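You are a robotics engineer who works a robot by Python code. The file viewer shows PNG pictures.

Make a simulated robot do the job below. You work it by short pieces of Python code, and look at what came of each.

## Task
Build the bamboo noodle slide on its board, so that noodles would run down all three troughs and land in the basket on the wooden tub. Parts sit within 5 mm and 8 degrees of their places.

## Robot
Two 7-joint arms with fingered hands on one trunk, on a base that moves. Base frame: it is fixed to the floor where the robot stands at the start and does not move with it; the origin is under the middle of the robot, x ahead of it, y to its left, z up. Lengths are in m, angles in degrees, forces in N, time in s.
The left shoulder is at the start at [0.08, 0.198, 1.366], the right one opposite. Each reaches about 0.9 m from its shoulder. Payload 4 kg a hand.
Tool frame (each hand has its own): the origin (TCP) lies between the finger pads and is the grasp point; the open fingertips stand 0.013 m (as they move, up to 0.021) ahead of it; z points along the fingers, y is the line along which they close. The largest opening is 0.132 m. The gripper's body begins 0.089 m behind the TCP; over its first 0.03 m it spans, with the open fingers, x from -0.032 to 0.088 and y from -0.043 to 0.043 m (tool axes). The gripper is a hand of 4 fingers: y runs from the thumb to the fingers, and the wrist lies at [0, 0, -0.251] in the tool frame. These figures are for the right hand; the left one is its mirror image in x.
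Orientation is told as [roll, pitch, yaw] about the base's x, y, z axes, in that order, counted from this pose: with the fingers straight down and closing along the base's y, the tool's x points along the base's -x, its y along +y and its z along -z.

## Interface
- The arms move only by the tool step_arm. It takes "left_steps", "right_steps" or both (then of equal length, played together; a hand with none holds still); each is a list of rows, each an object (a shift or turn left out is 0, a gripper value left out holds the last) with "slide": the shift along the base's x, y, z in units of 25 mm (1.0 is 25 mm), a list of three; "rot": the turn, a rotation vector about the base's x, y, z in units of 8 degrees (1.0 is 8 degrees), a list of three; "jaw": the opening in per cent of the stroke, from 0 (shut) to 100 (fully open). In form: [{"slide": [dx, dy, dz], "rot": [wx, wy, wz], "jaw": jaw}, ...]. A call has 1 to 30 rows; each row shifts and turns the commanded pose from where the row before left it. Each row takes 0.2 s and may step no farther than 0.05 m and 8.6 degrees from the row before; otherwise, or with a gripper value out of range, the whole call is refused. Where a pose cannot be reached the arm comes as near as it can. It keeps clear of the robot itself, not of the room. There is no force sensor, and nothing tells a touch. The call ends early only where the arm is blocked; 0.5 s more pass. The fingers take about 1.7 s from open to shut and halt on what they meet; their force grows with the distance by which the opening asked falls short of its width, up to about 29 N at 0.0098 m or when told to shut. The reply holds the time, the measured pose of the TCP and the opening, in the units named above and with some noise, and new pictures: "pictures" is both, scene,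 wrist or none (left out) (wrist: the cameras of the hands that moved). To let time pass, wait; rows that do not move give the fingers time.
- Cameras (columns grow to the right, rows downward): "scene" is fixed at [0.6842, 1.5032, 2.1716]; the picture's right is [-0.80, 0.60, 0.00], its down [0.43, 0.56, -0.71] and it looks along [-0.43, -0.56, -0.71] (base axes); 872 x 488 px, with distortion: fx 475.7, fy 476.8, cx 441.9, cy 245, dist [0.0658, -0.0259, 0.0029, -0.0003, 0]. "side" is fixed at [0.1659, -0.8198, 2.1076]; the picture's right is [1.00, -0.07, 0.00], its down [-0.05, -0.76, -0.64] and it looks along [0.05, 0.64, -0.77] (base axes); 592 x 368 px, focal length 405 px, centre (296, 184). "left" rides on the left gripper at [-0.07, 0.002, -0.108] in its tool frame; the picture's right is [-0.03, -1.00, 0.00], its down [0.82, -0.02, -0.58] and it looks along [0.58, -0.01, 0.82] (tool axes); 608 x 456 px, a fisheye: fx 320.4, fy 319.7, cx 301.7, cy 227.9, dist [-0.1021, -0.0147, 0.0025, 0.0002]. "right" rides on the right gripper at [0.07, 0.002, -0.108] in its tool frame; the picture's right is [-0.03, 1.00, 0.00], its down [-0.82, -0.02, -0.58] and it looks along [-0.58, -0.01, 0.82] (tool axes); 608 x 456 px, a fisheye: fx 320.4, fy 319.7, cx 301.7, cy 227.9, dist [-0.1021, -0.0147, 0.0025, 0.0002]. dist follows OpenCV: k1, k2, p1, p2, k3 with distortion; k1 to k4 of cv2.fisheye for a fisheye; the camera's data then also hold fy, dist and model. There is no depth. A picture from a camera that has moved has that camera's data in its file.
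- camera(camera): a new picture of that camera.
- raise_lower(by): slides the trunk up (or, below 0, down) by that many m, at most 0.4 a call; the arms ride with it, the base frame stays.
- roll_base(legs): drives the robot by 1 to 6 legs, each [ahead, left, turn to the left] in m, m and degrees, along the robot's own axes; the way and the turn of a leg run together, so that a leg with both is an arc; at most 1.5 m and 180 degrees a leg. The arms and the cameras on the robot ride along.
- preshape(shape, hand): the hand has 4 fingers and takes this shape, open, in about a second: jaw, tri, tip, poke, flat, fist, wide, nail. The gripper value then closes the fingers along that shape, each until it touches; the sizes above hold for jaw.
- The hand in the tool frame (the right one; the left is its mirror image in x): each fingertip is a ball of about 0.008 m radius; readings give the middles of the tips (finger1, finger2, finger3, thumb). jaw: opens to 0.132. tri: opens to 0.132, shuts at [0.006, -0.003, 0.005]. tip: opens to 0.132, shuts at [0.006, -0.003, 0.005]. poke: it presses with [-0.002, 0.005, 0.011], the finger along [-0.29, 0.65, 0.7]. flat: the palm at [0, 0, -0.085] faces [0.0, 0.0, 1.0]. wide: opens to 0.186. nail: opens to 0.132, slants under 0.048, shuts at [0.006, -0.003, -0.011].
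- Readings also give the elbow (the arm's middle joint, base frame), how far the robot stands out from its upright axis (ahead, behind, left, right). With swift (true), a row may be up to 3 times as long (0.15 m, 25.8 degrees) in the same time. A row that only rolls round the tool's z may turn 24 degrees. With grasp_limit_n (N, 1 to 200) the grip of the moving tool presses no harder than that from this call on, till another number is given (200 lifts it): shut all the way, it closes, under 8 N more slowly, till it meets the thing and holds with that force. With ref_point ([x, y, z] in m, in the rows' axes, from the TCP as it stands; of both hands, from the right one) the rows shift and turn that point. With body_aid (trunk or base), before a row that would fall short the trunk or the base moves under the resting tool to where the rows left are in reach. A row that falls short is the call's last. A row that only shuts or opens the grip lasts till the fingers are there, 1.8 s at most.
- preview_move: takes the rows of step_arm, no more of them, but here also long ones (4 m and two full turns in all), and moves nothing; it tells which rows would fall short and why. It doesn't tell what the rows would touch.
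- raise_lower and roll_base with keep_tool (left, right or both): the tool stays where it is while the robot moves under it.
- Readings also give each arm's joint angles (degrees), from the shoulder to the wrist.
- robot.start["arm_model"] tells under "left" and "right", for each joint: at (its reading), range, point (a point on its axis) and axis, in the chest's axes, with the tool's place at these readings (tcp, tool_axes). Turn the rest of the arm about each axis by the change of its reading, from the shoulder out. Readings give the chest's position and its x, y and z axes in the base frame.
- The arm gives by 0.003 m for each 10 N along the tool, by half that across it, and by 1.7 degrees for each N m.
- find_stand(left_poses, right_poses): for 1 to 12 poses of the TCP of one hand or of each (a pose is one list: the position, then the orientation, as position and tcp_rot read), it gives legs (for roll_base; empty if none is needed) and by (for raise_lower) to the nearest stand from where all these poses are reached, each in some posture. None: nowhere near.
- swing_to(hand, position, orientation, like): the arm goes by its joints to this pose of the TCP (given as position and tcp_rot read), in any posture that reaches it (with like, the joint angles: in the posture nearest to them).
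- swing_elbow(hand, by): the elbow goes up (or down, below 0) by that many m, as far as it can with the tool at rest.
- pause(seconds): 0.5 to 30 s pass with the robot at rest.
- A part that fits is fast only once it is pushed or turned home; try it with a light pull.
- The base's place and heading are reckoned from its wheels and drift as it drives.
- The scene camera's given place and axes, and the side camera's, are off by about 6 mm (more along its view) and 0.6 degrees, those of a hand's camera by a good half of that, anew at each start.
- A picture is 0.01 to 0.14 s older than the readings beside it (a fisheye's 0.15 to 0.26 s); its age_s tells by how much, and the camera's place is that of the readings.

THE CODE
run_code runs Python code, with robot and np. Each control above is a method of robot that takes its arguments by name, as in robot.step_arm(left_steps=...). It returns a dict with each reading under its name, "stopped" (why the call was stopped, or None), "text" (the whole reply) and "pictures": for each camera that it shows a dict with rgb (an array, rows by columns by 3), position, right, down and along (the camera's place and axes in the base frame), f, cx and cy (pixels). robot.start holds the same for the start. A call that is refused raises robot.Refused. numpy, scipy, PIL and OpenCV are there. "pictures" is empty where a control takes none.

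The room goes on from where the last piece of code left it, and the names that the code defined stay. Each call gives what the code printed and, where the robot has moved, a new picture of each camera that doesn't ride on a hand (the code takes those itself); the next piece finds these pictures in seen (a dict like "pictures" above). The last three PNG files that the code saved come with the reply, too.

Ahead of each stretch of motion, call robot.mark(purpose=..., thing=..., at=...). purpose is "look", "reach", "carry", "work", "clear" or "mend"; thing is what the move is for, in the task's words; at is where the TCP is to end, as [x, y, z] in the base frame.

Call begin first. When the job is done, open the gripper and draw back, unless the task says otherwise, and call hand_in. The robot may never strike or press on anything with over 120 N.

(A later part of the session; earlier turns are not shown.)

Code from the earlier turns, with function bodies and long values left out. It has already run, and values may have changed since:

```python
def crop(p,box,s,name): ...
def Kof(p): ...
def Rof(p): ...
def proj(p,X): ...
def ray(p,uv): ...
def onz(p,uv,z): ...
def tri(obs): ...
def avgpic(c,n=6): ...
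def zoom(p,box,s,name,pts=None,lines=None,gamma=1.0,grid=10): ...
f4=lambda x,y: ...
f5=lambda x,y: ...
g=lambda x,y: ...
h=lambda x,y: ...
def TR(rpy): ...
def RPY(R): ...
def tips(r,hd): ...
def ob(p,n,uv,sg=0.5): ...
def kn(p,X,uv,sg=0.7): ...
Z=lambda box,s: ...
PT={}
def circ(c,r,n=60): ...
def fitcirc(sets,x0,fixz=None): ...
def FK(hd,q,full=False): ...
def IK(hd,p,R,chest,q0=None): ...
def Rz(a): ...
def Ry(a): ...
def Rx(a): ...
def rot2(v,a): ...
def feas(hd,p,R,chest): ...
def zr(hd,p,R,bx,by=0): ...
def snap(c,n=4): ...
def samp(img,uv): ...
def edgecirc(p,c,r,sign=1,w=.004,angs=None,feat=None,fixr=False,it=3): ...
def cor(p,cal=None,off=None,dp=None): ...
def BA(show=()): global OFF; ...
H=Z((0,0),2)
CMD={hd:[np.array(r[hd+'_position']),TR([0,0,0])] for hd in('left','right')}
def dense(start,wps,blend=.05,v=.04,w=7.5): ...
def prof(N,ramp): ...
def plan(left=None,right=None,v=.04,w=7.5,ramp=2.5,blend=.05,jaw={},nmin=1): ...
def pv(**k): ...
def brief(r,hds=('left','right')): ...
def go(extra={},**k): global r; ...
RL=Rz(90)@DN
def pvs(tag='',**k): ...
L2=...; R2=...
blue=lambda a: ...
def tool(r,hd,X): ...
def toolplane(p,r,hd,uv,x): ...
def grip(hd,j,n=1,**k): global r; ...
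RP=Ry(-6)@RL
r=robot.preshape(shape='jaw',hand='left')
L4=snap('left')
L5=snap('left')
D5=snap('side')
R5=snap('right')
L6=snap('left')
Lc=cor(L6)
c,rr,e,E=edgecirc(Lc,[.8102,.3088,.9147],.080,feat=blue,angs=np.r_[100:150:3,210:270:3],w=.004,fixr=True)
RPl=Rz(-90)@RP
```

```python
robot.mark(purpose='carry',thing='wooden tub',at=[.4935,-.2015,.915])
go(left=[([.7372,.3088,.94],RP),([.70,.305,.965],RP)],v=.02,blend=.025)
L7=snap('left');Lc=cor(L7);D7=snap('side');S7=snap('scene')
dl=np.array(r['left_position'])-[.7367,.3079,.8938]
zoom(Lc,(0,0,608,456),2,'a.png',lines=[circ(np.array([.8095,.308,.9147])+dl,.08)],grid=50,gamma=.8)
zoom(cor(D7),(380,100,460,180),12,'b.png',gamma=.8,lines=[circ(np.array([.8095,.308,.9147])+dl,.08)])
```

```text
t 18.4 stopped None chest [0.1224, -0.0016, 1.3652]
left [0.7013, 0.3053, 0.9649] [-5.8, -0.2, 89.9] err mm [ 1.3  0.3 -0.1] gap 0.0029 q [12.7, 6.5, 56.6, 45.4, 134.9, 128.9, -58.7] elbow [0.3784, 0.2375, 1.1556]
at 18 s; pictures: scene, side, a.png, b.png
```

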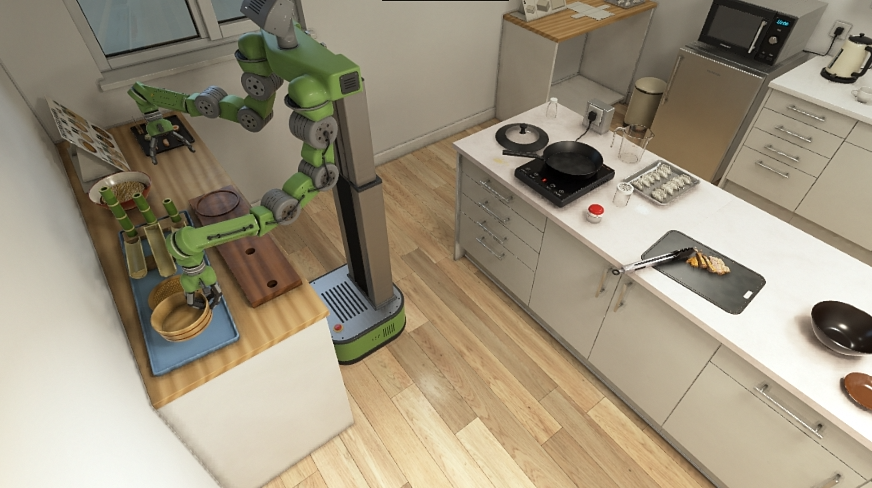

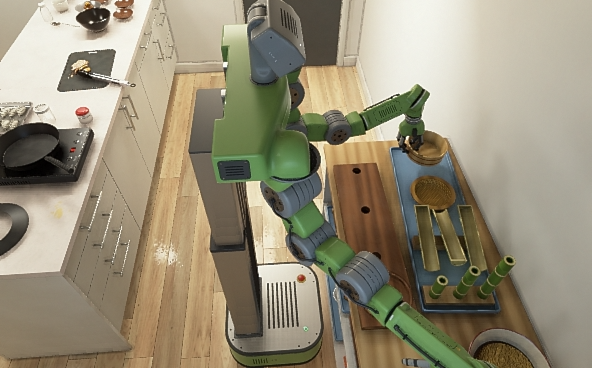

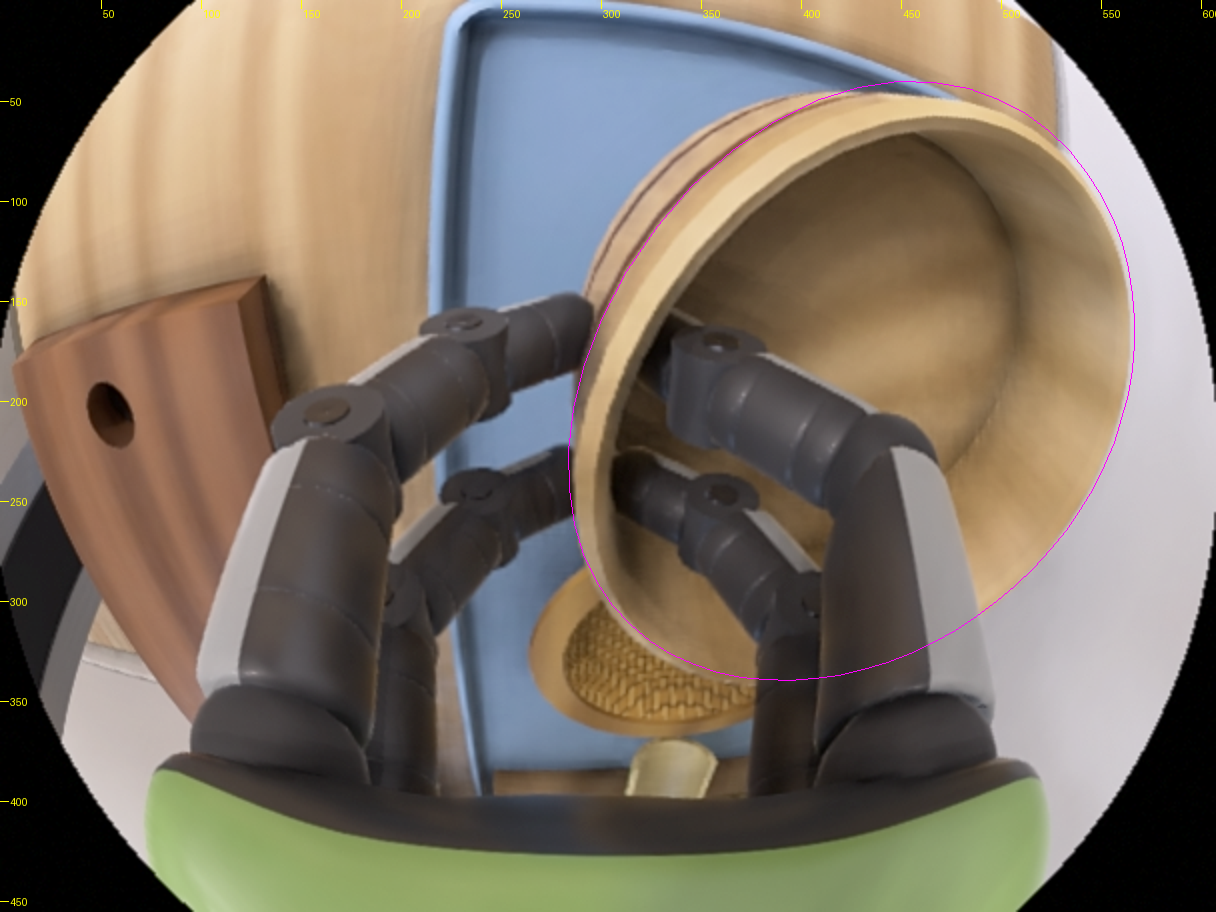

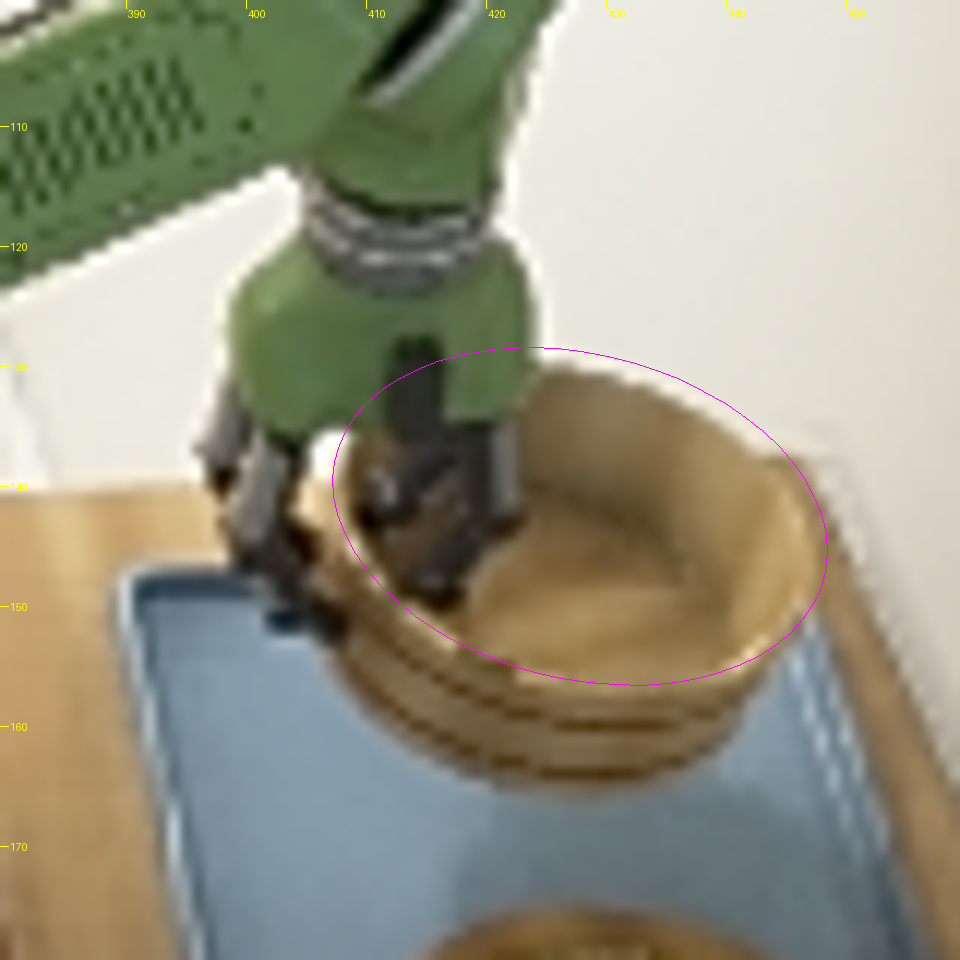

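```python
RPl=Rz(-90)@Ry(-2)@RP
go(left=[([.51,.26,.97],Rz(-42)@RP,.12),([.4935,-.03,.965],Rz(-80)@Ry(-1)@RP),([.4935,-.2015,.94],RPl)],v=.04,w=6.5,blend=.08)
L8=snap('left');Lc=cor(L8);R8=snap('right');S8=snap('scene');D8=snap('side')
def cpose(c,tx,ty,rad,dz=0,n=72):
    return (circ([0,0,dz],rad,n))@(Rx(tx)@Ry(ty)).T+c
ringc=np.array([.4935,-.2745,.889])
ct=np.array(r['left_position'])+[0,-.073,.021]
zoom(Lc,(0,0,608,456),2,'a.png',lines=[circ(ct,.08),circ(ringc,.078)],grid=50,gamma=.8)
zoom(cor(R8),(260,200,440,360),6,'b.png',lines=[circ(ct,.08),circ(ct-[0,0,.055],.075),circ(ringc,.078)],gamma=.8)
```

```text
t 20.9 stopped stopped in row 8 (left hand): the arm was blocked (arm near the robot's body); the commanded pose is now the measured one chest [0.1223, -0.0005, 1.3474]
left [0.5515, 0.2538, 0.969] [-5.8, -0.2, 55.2] err mm [ 58.  455.3  29. ] gap 0.003 q [11.9, -35.7, 80.9, 71.2, 125.5, 146.3, -103.9] elbow [0.2433, 0.2069, 1.1138]
time_s: 20.9
left_position: [0.5515, 0.2538, 0.969]
left_tcp_rot: [-5.8, -0.2, 55.2]
left_finger_gap: 0.003
left_shape: jaw
left_fingertips: [[-0.0176, 0.0058, 0.0048], [0.0178, 0.0072, 0.0047], [0.0178, -0.0088, 0.0059], [-0.0184, -0.009, 0.0041]]
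left_joint angles: [11.9, -35.7, 80.9, 71.2, 125.5, 146.3, -103.9]
left_elbow: [0.2433, 0.2069, 1.1138]
right_position: [0.5524, -0.5294, 0.9998]
right_tcp_rot: [0.2, -21.8, 90.0]
right_finger_gap: 0.1318
right_shape: jaw
right_fingertips: [[0.0181, 0.0733, 0.0056], [-0.0177, 0.0745, 0.0056], [-0.0178, -0.0739, 0.0047], [0.0183, -0.0741, 0.0045]]
right_joint angles: [50.5, 27.7, 65.3, 2.1, 136.6, 145.6, -105.3]
right_elbow: [0.3518, -0.3841, 1.2452]
left joints allow a turn about the tool's z of: [40.0, -290.0]
trunk travel left (down, up): [-0.756, 0.084]
robot x, y, heading: [0.1142, -0.0048, -0.1]
stands out: [0.517, 0.275, 0.344, 0.678]
chest position: [0.1223, -0.0005, 1.3474]
chest axes: [[1.0, 0.0003, -0.003], [-0.0003, 1.0, 0.0006], [0.003, -0.0006, 1.0]]
stopped in row 8 (left hand): the arm was blocked (arm near the robot's body); the commanded pose is now the measured one
at 21 s; pictures: scene, side, a.png, b.png
```

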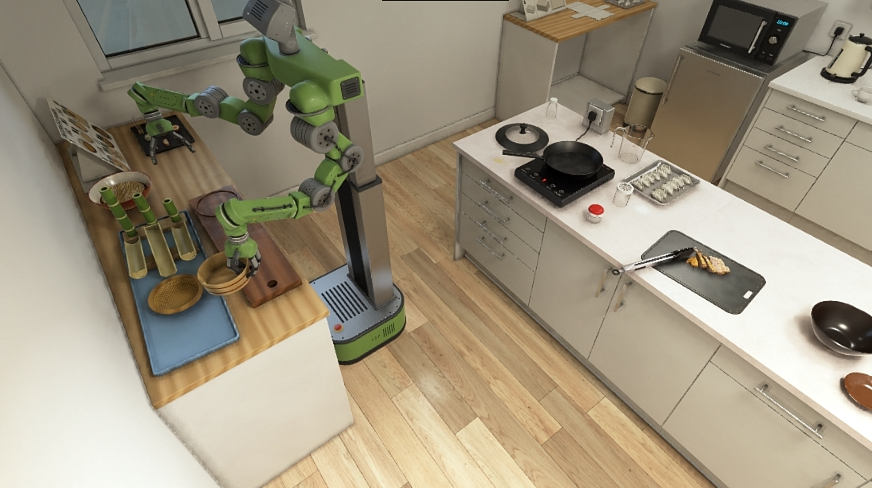

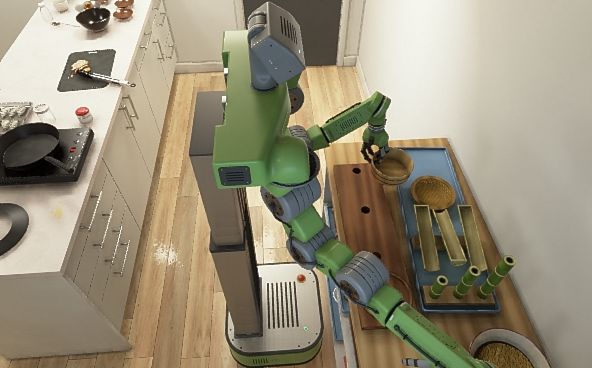

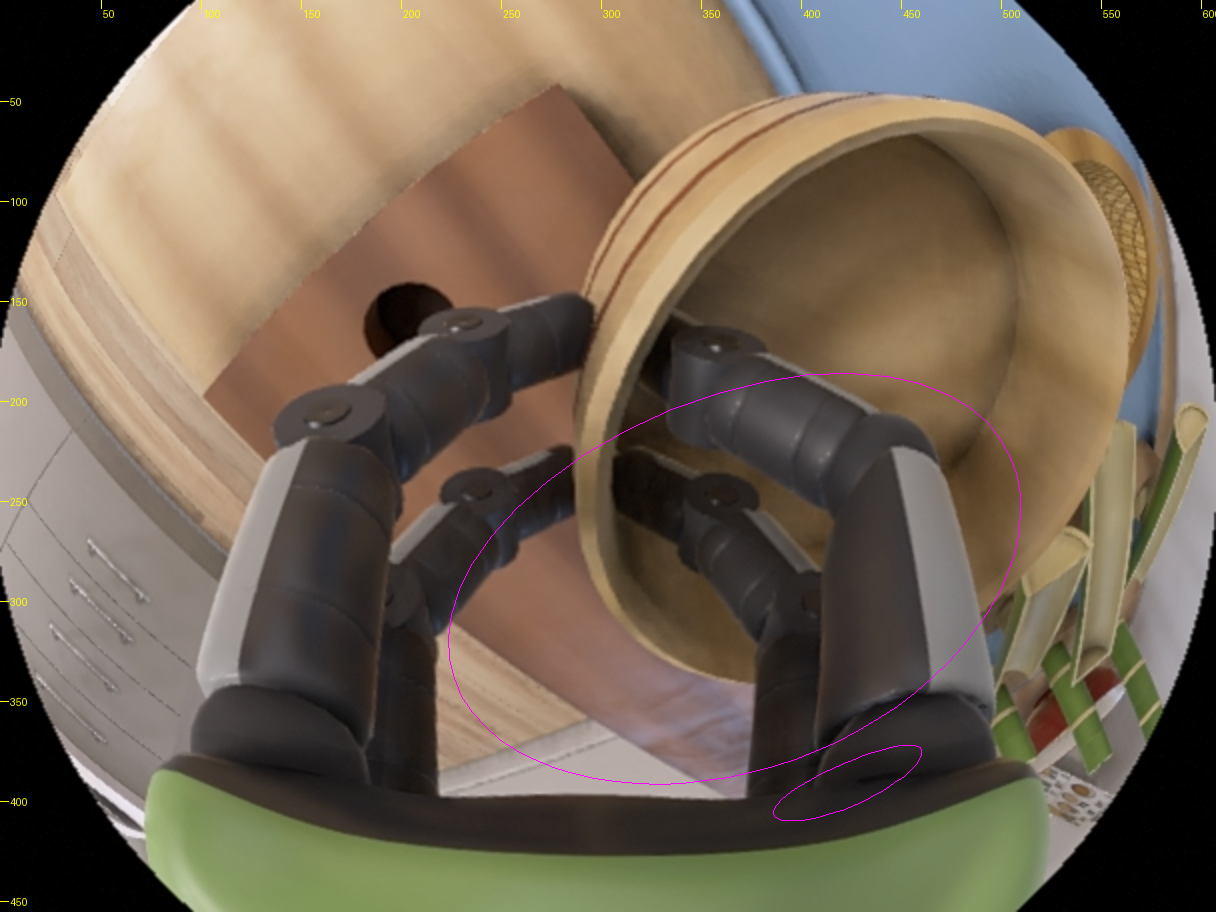

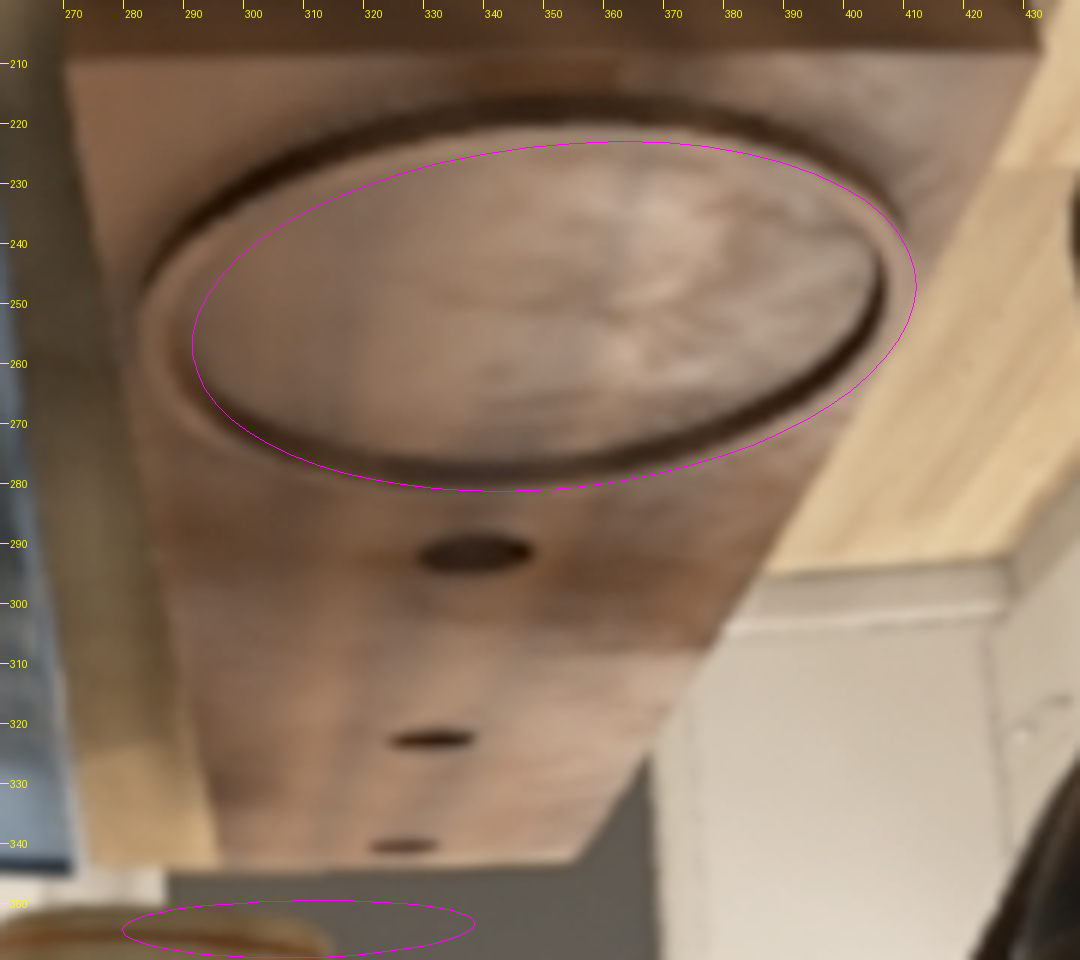

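```python
def sync(hd): CMD[hd]=[np.array(r[hd+'_position']),TR(r[hd+'_tcp_rot'])]
sync('left')
def go(extra={},force=False,**k):
    global r
    out,poses=plan(**k); N=len(list(out.values())[0]); assert N<=30,N
    t=robot.preview_move(**out)['text']
    if 'short' in t and not force: raise RuntimeError(t)
    r=robot.step_arm(**out,**extra)
    for hd,(Ps,Rs) in poses.items(): CMD[hd]=[Ps[-1],Rs[-1]]
    brief(r,list(poses)); print('rows',N,'pitch',r['chest axes'][2][:2])
    if r['stopped']:
        for hd in poses: sync(hd)
        raise RuntimeError(r['text'])
    return r
robot.mark(purpose='carry',thing='wooden tub',at=[.4935,-.2015,.915])
go(left=[([.545,.14,.968],Rz(-65)@RP),([.50,-.05,.962],Rz(-85)@Ry(-1)@RP),([.4935,-.2015,.94],RPl)],v=.04,w=6.5,blend=.08)
L8=snap('left');Lc=cor(L8);R8=snap('right');S8=snap('scene');D8=snap('side')
ct=np.array(r['left_position'])+[0,-.073,.021]
zoom(Lc,(0,0,608,456),2,'a.png',lines=[circ(ct,.08),circ(ringc,.078)],grid=50,gamma=.8)
zoom(cor(R8),(260,200,440,360),6,'b.png',lines=[circ(ct,.08),circ(ct-[0,0,.055],.075),circ(ringc,.078)],gamma=.8)
```

```text
t 24.6 stopped None chest [0.1211, -0.0025, 1.3495]
left [0.4921, -0.2018, 0.9391] [-7.9, -0.2, 0.0] err mm [-1.4 -0.3 -0.9] gap 0.0032 q [-51.3, 1.3, 55.9, 52.3, 138.3, 129.3, -83.9] elbow [0.301, 0.0702, 1.1213]
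rows 16 pitch [0.0021, -0.0023]
at 25 s; pictures: scene, side, a.png, b.png
```

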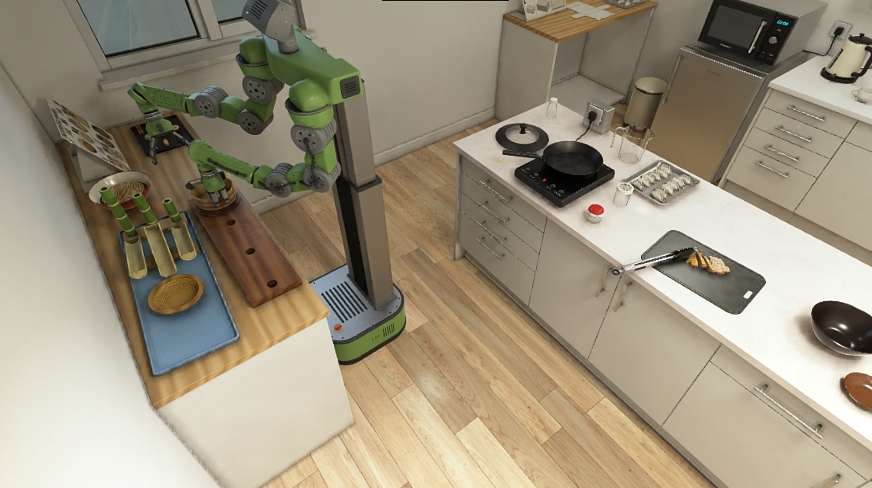

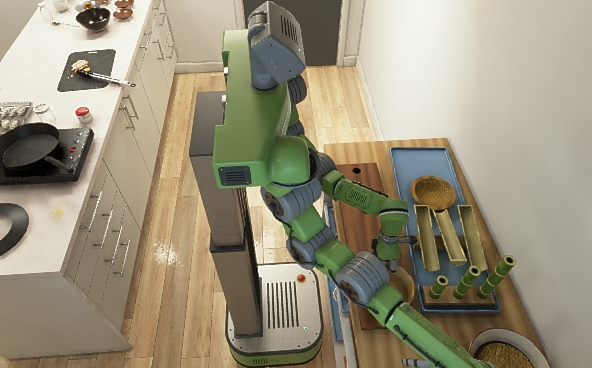

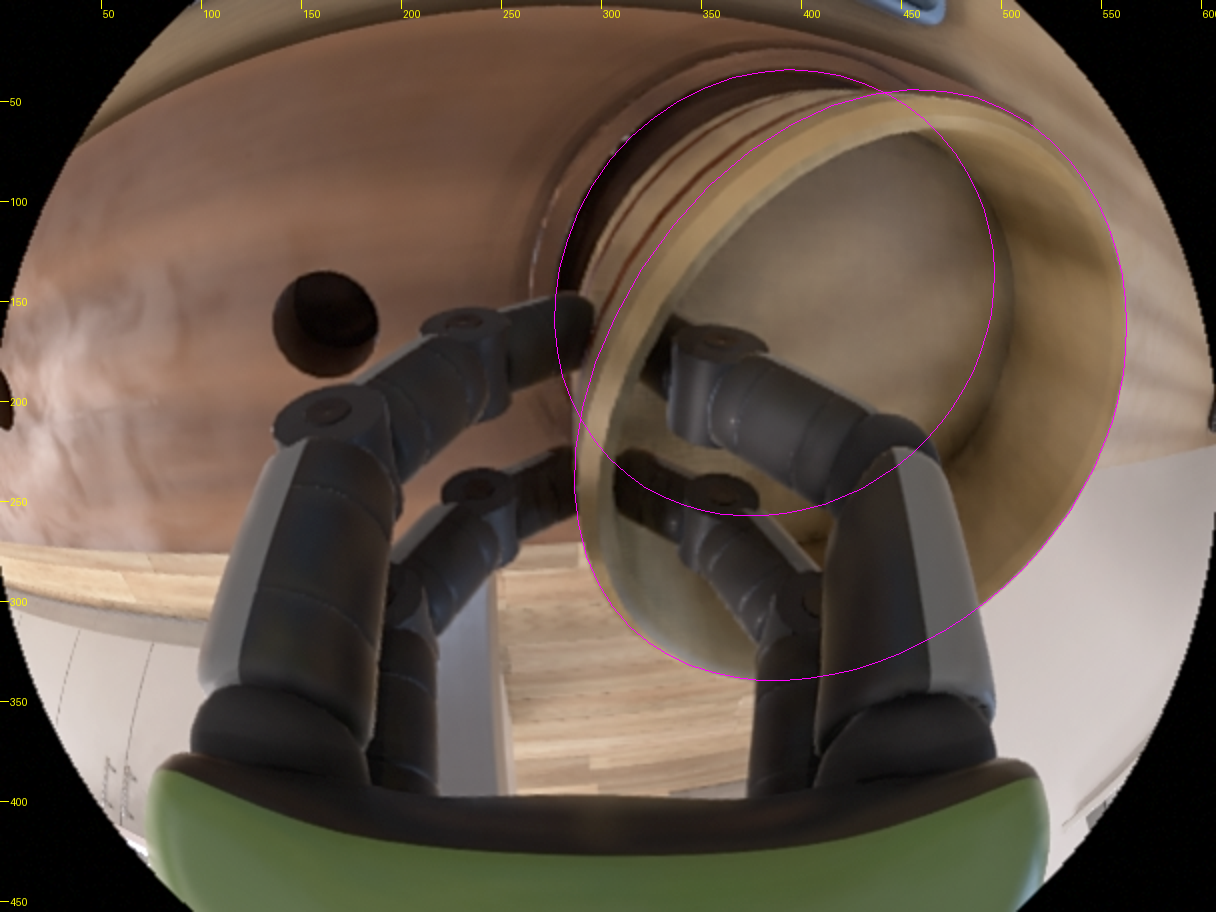

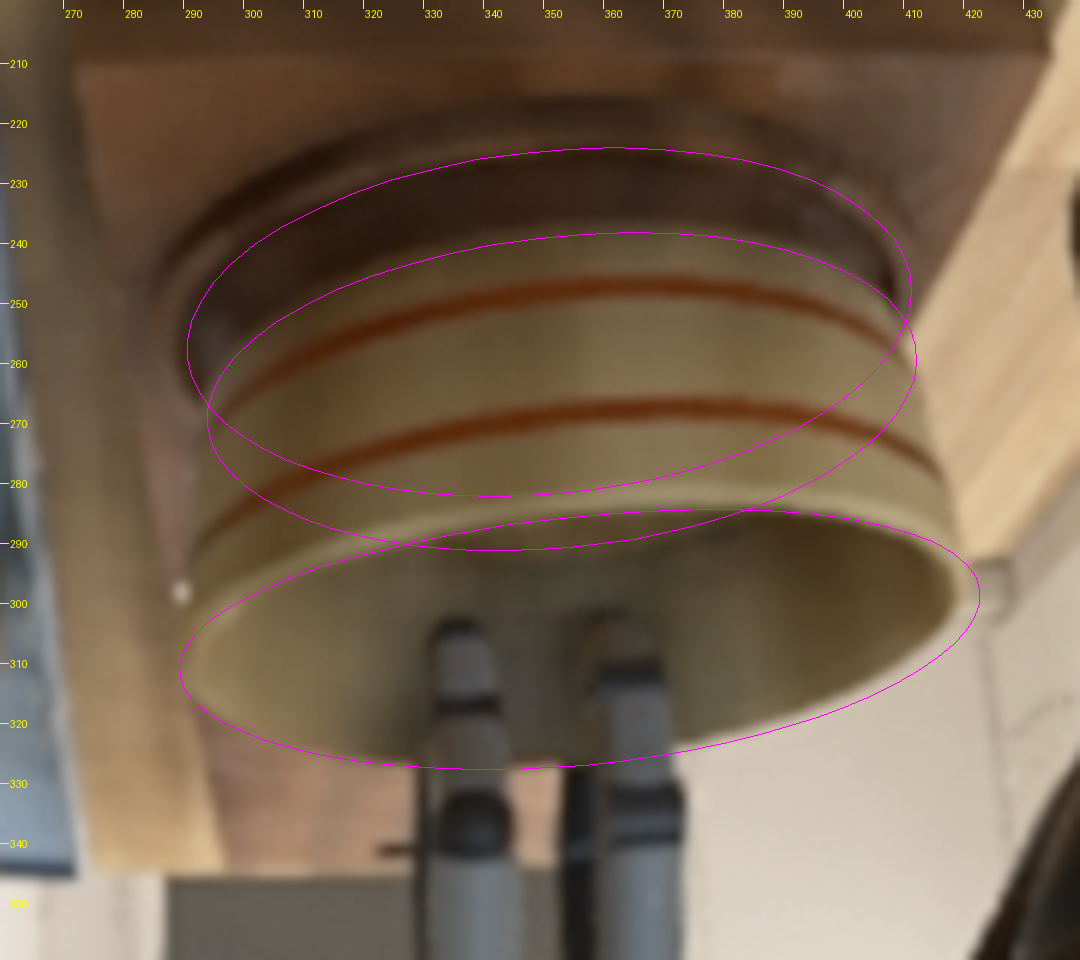

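```python
go(left=[([.4955,-.2015,.93],RPl),([.4955,-.2015,.9165],RPl)],v=.008,blend=.005,ramp=1.5)
L9=snap('left');Lc=cor(L9);R9=snap('right')
ct=np.array([.4935,-.2745,.9367])
zoom(Lc,(0,0,608,456),2,'a.png',lines=[circ(ct,.08),circ(ringc,.078)],grid=50,gamma=.7)
zoom(cor(R9),(260,200,440,360),6,'b.png',lines=[circ(ct,.08),circ(ringc,.078)],gamma=.7)
```

```text
t 26.1 stopped None chest [0.121, -0.0025, 1.3495]
left [0.4947, -0.2025, 0.916] [-8.1, -0.2, 0.0] err mm [-0.8 -1.  -0.5] gap 0.0032 q [-51.0, 1.8, 52.2, 52.8, 141.4, 124.6, -81.5] elbow [0.3019, 0.0709, 1.1118]
rows 5 pitch [0.0021, -0.0023]
at 26 s; pictures: scene, side, a.png, b.png
```

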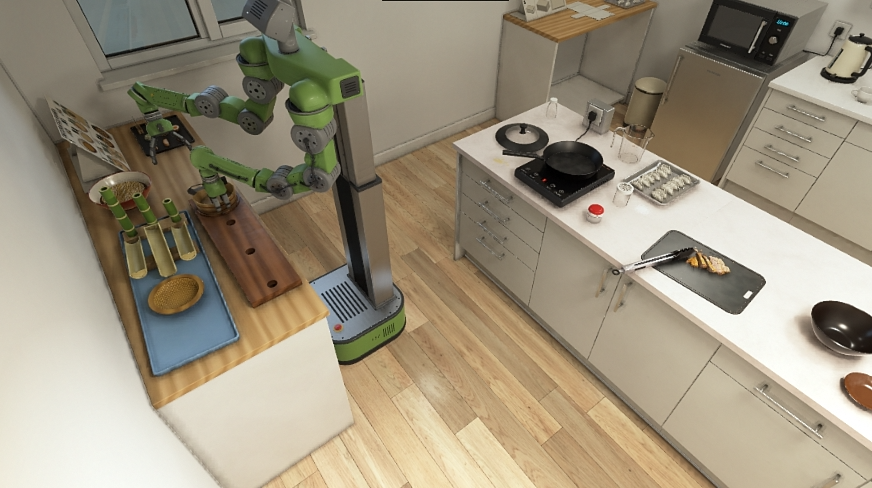

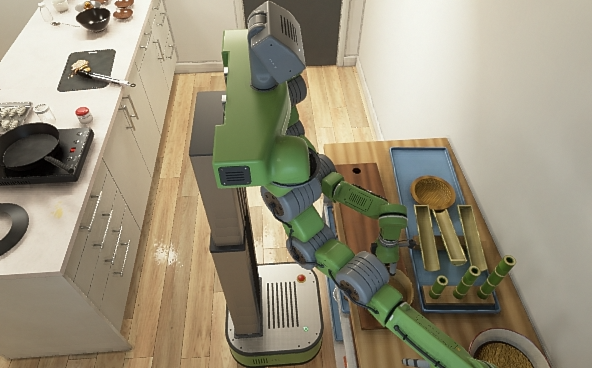

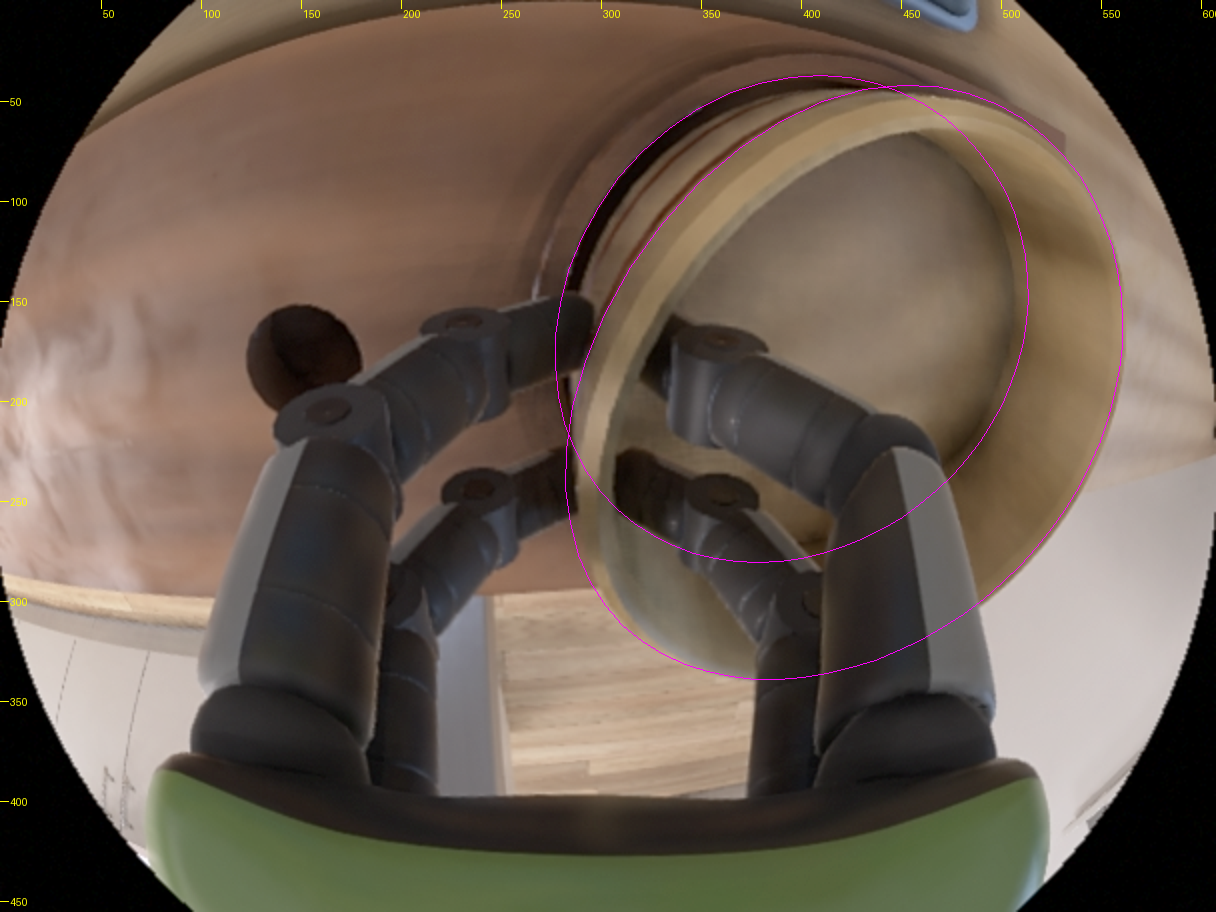

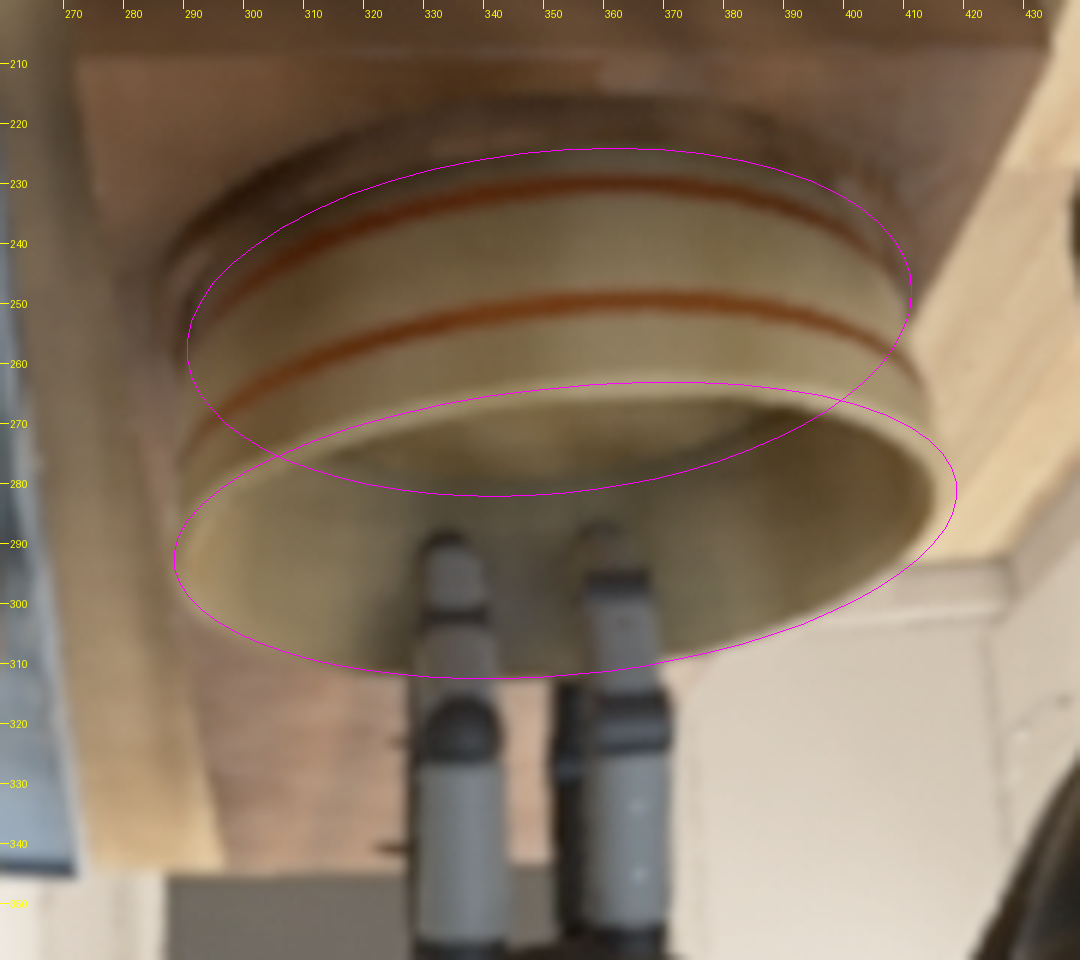

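```python
robot.mark(purpose='clear',thing='wooden tub',at=[.4955,-.195,.975])
grip('left',34)
RB=Rz(-30)@Ry(-10)@RL
robot.mark(purpose='reach',thing='basket',at=[.7005,.1628,.8975])
go(left=[([.4955,-.195,.985],RPl,.03),([.56,.06,1.0],Rz(-60)@Ry(-9)@RL,.1),([.685,.17,.985],RB,.03),([.694,.1665,.94],RB)],v=.04,jaw={'left':36})
L10=snap('left');Lc=cor(L10);R10=snap('right')
c,rr,e,E=edgecirc(Lc,[.7658,.1251,.8955],.086,feat=blue,angs=np.r_[-60:60:4,190:240:4]); print(c,rr,e)
zoom(Lc,(0,0,608,456),2,'a.png',lines=[circ([.7658,.1251,.8955],.086),circ([.7658,.1251,.8955],.0693)],grid=50,gamma=.8)
zoom(Lc,(260,40,520,300),4,'b.png',grid=20,gamma=.8)
zoom(cor(R10),(260,200,440,360),6,'c.png',lines=[circ(ct,.08),circ(ringc,.078)],gamma=.7)
```

```text
t 27.4 stopped None chest [0.1209, -0.0024, 1.3495]
left [0.4948, -0.2024, 0.9164] [-8.3, -0.4, 0.1] err mm [-0.7 -0.9 -0.1] gap 0.0441 q [-51.0, 1.7, 52.3, 53.0, 141.5, 124.6, -81.4] elbow [0.3019, 0.0709, 1.1118]
[[-0.0185  0.03    0.0055]
 [ 0.0176  0.0297  0.0051]
 [ 0.018  -0.0296  0.0041]
 [-0.0181 -0.0306  0.0048]]
t 31.1 stopped None chest [0.1216, -0.003, 1.3569]
left [0.6932, 0.1671, 0.939] [-10.2, -0.3, 59.9] err mm [-0.8  0.6 -1. ] gap 0.048 q [-1.1, -0.2, 52.7, 57.8, 140.2, 126.2, -72.2] elbow [0.3508, 0.1933, 1.1142]
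rows 16 pitch [0.0023, -0.0013]
[0.7669 0.1271 0.8955] 0.08490670947242947 0.12397017513866848
at 31 s; pictures: scene, side, a.png, b.png, c.png
```

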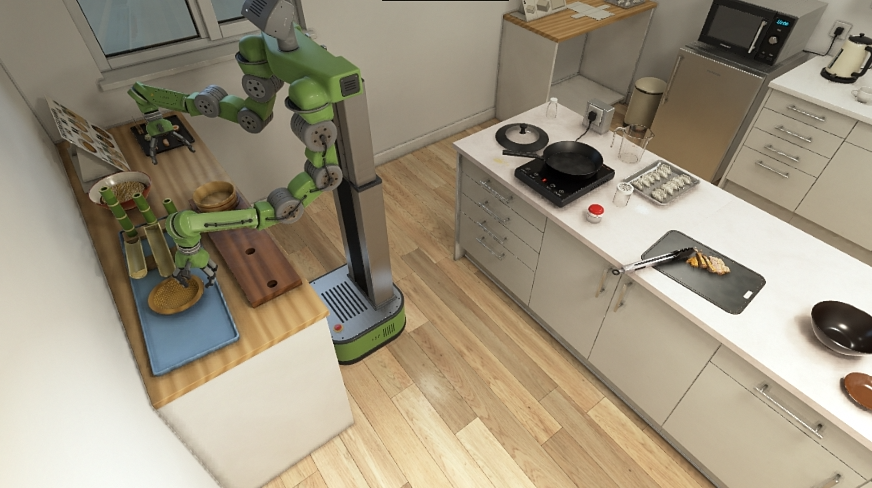

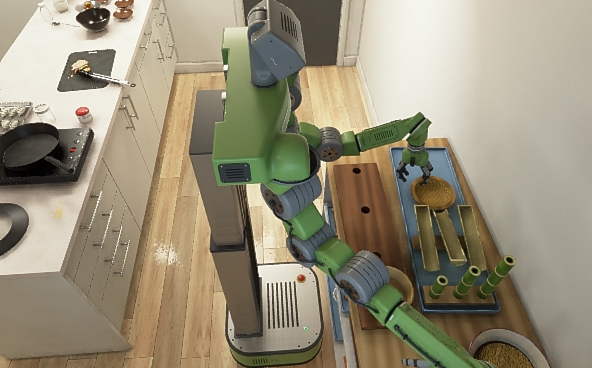

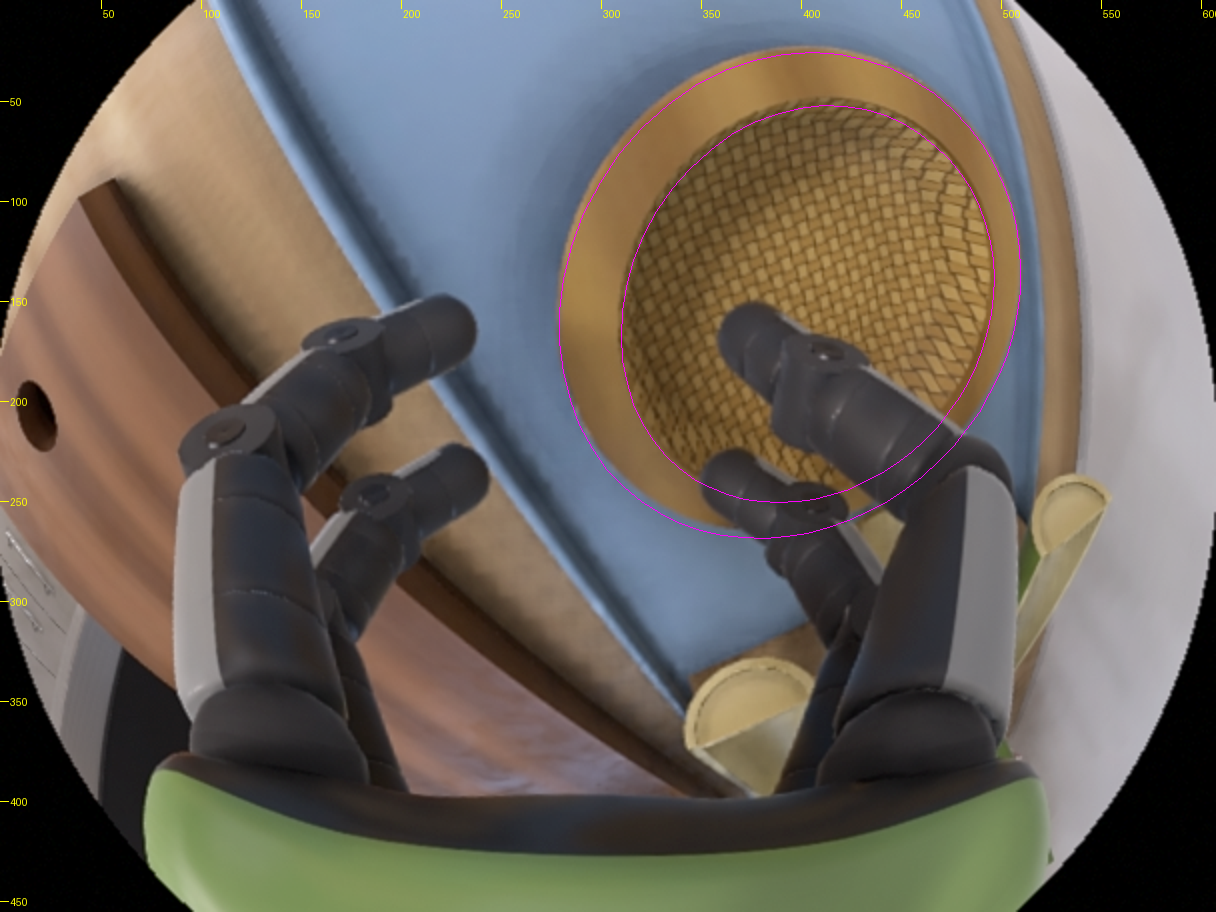

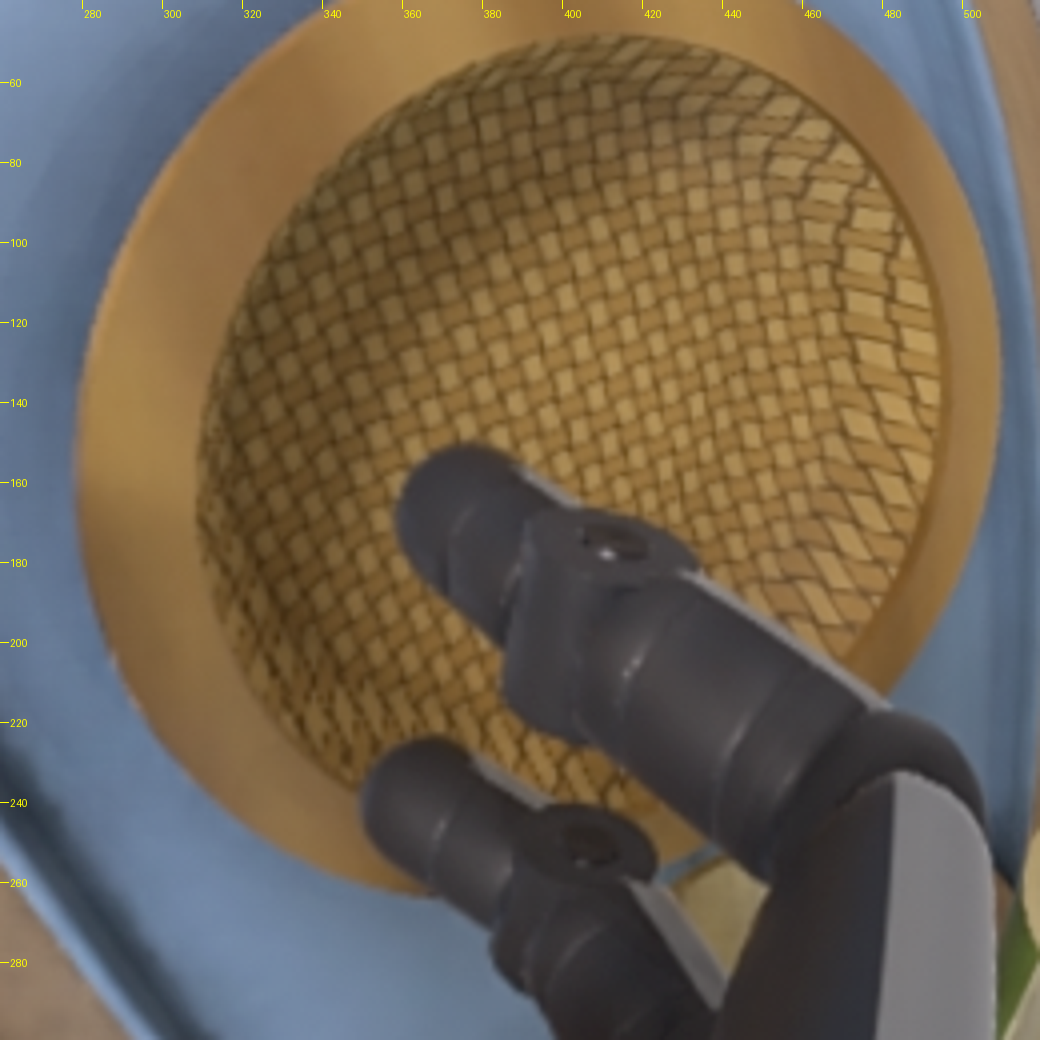

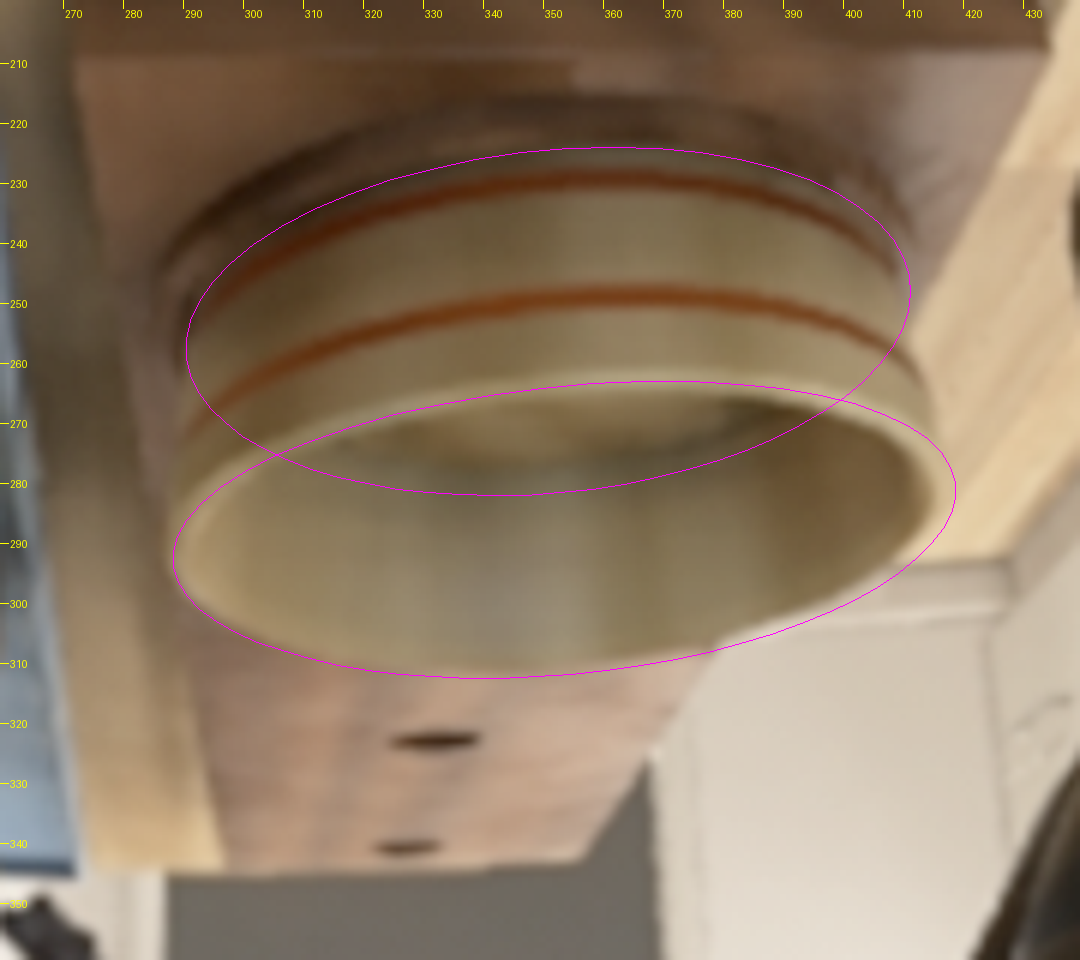

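```python
for p,n in((L2,'h3'),(L4,'h3'),(L7,'h3'),(L10,'h3'),(L8,'h1')):
    c,rr,e,E=edgecirc(cor(p),PT[n],.017,w=.006); print(n,c,round(rr,4),round(e,2)); ob(p,n,proj(cor(p),c)[0],.4)
ob(L2,'bd_fl',H(143,291),1);ob(L4,'bd_fl',H(170,306),1);ob(L7,'bd_fl',H(238,288),1);ob(L10,'bd_fl',H(78,196),1);ob(L7,'bd_nl',H(13,368),1.5)
e6=Z((260,200),6)
ob(R10,'h2',e6(434,740),.5);ob(R10,'h3',e6(406,846),.5)
ob(R2,'h1',H(680,584),.6);ob(R2,'h2',H(665,647),.6);ob(R2,'h3',H(655,683),.6);ob(R2,'pS',H(439,638),.6);ob(R2,'bd_fr',H(544,419),1);ob(R2,'bd_nr',H(870,415),1)
BA(['h1','h2','h3','pS','pM','pL'])
for z in(.892,.8955,.899):
    for p,an in((L2,np.r_[140:230:4,-70:50:4]),(L4,np.r_[140:250:4,-70:20:4]),(L10,np.r_[-50:60:4,190:240:4])):
        c,rr,e,E=edgecirc(cor(p),[.7665,.1265,z],.085,feat=blue,angs=an,w=.005); print(z,c,round(rr,4),round(e,2))
zoom(cor(L4),(220,255,420,385),6,'a.png',gamma=.8); zoom(cor(L2),(185,250,385,380),6,'b.png',gamma=.8); zoom(cor(L6),(220,320,420,410),6,'c.png',gamma=.8)
```

```text
h3 [0.4939 0.2687 0.8819] 0.0169 0.22
h3 [0.4958 0.271  0.8819] 0.017 0.25
h3 [0.4891 0.2681 0.8819] 0.0174 0.16
h3 [0.4976 0.2706 0.8819] 0.0169 0.2
h1 [ 0.4939 -0.1284  0.8819] 0.0173 0.1
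scene [ 2.9243 -0.8937  0.2037] [ 0.1278 -0.1243 -0.07  ]
side [-0.1011  0.8927  2.7879] [-0.2061 -0.1912  0.1394]
left [ 1.9222  2.5642 -2.1175] [-0.0304 -0.1052 -0.0496]
right [-0.6957  1.2461 -0.9301] [0.1652 0.0704 0.2211]
off [ 0.0024 -0.001  -0.0001]
h1 [ 0.4947 -0.1294  0.8822]
h2 [0.4945 0.07   0.8822]
h3 [0.4948 0.2698 0.8822]
pS [ 0.6553 -0.278   0.975 ]
pM [ 0.7329 -0.2838  1.0367]
pL [ 0.8101 -0.2901  1.0993]
[('side', 'bd_nr', array([ 1.6, -0.5])), ('left', 'bd_fl', array([-0.8, -1.6])), ('left', 'bd_fl', array([-1.1,  4.5])), ('left', 'bd_fl', array([0.4, 1.8])), ('left', 'bd_fl', array([-1.5, -1.9]))]
0.892 [0.766  0.1222 0.892 ] 0.0873 0.34
0.892 [0.7675 0.1227 0.892 ] 0.0873 0.31
0.892 [0.7683 0.1238 0.892 ] 0.0875 0.13
0.8955 [0.7663 0.1268 0.8955] 0.0857 0.25
0.8955 [0.7665 0.1276 0.8955] 0.0856 0.32
0.8955 [0.767  0.1263 0.8955] 0.0856 0.14
0.899 [0.7665 0.1314 0.899 ] 0.084 0.25
0.899 [0.7656 0.1326 0.899 ] 0.0838 0.29
0.899 [0.7657 0.1287 0.899 ] 0.0836 0.13
at 31 s; pictures: a.png, b.png, c.png
```

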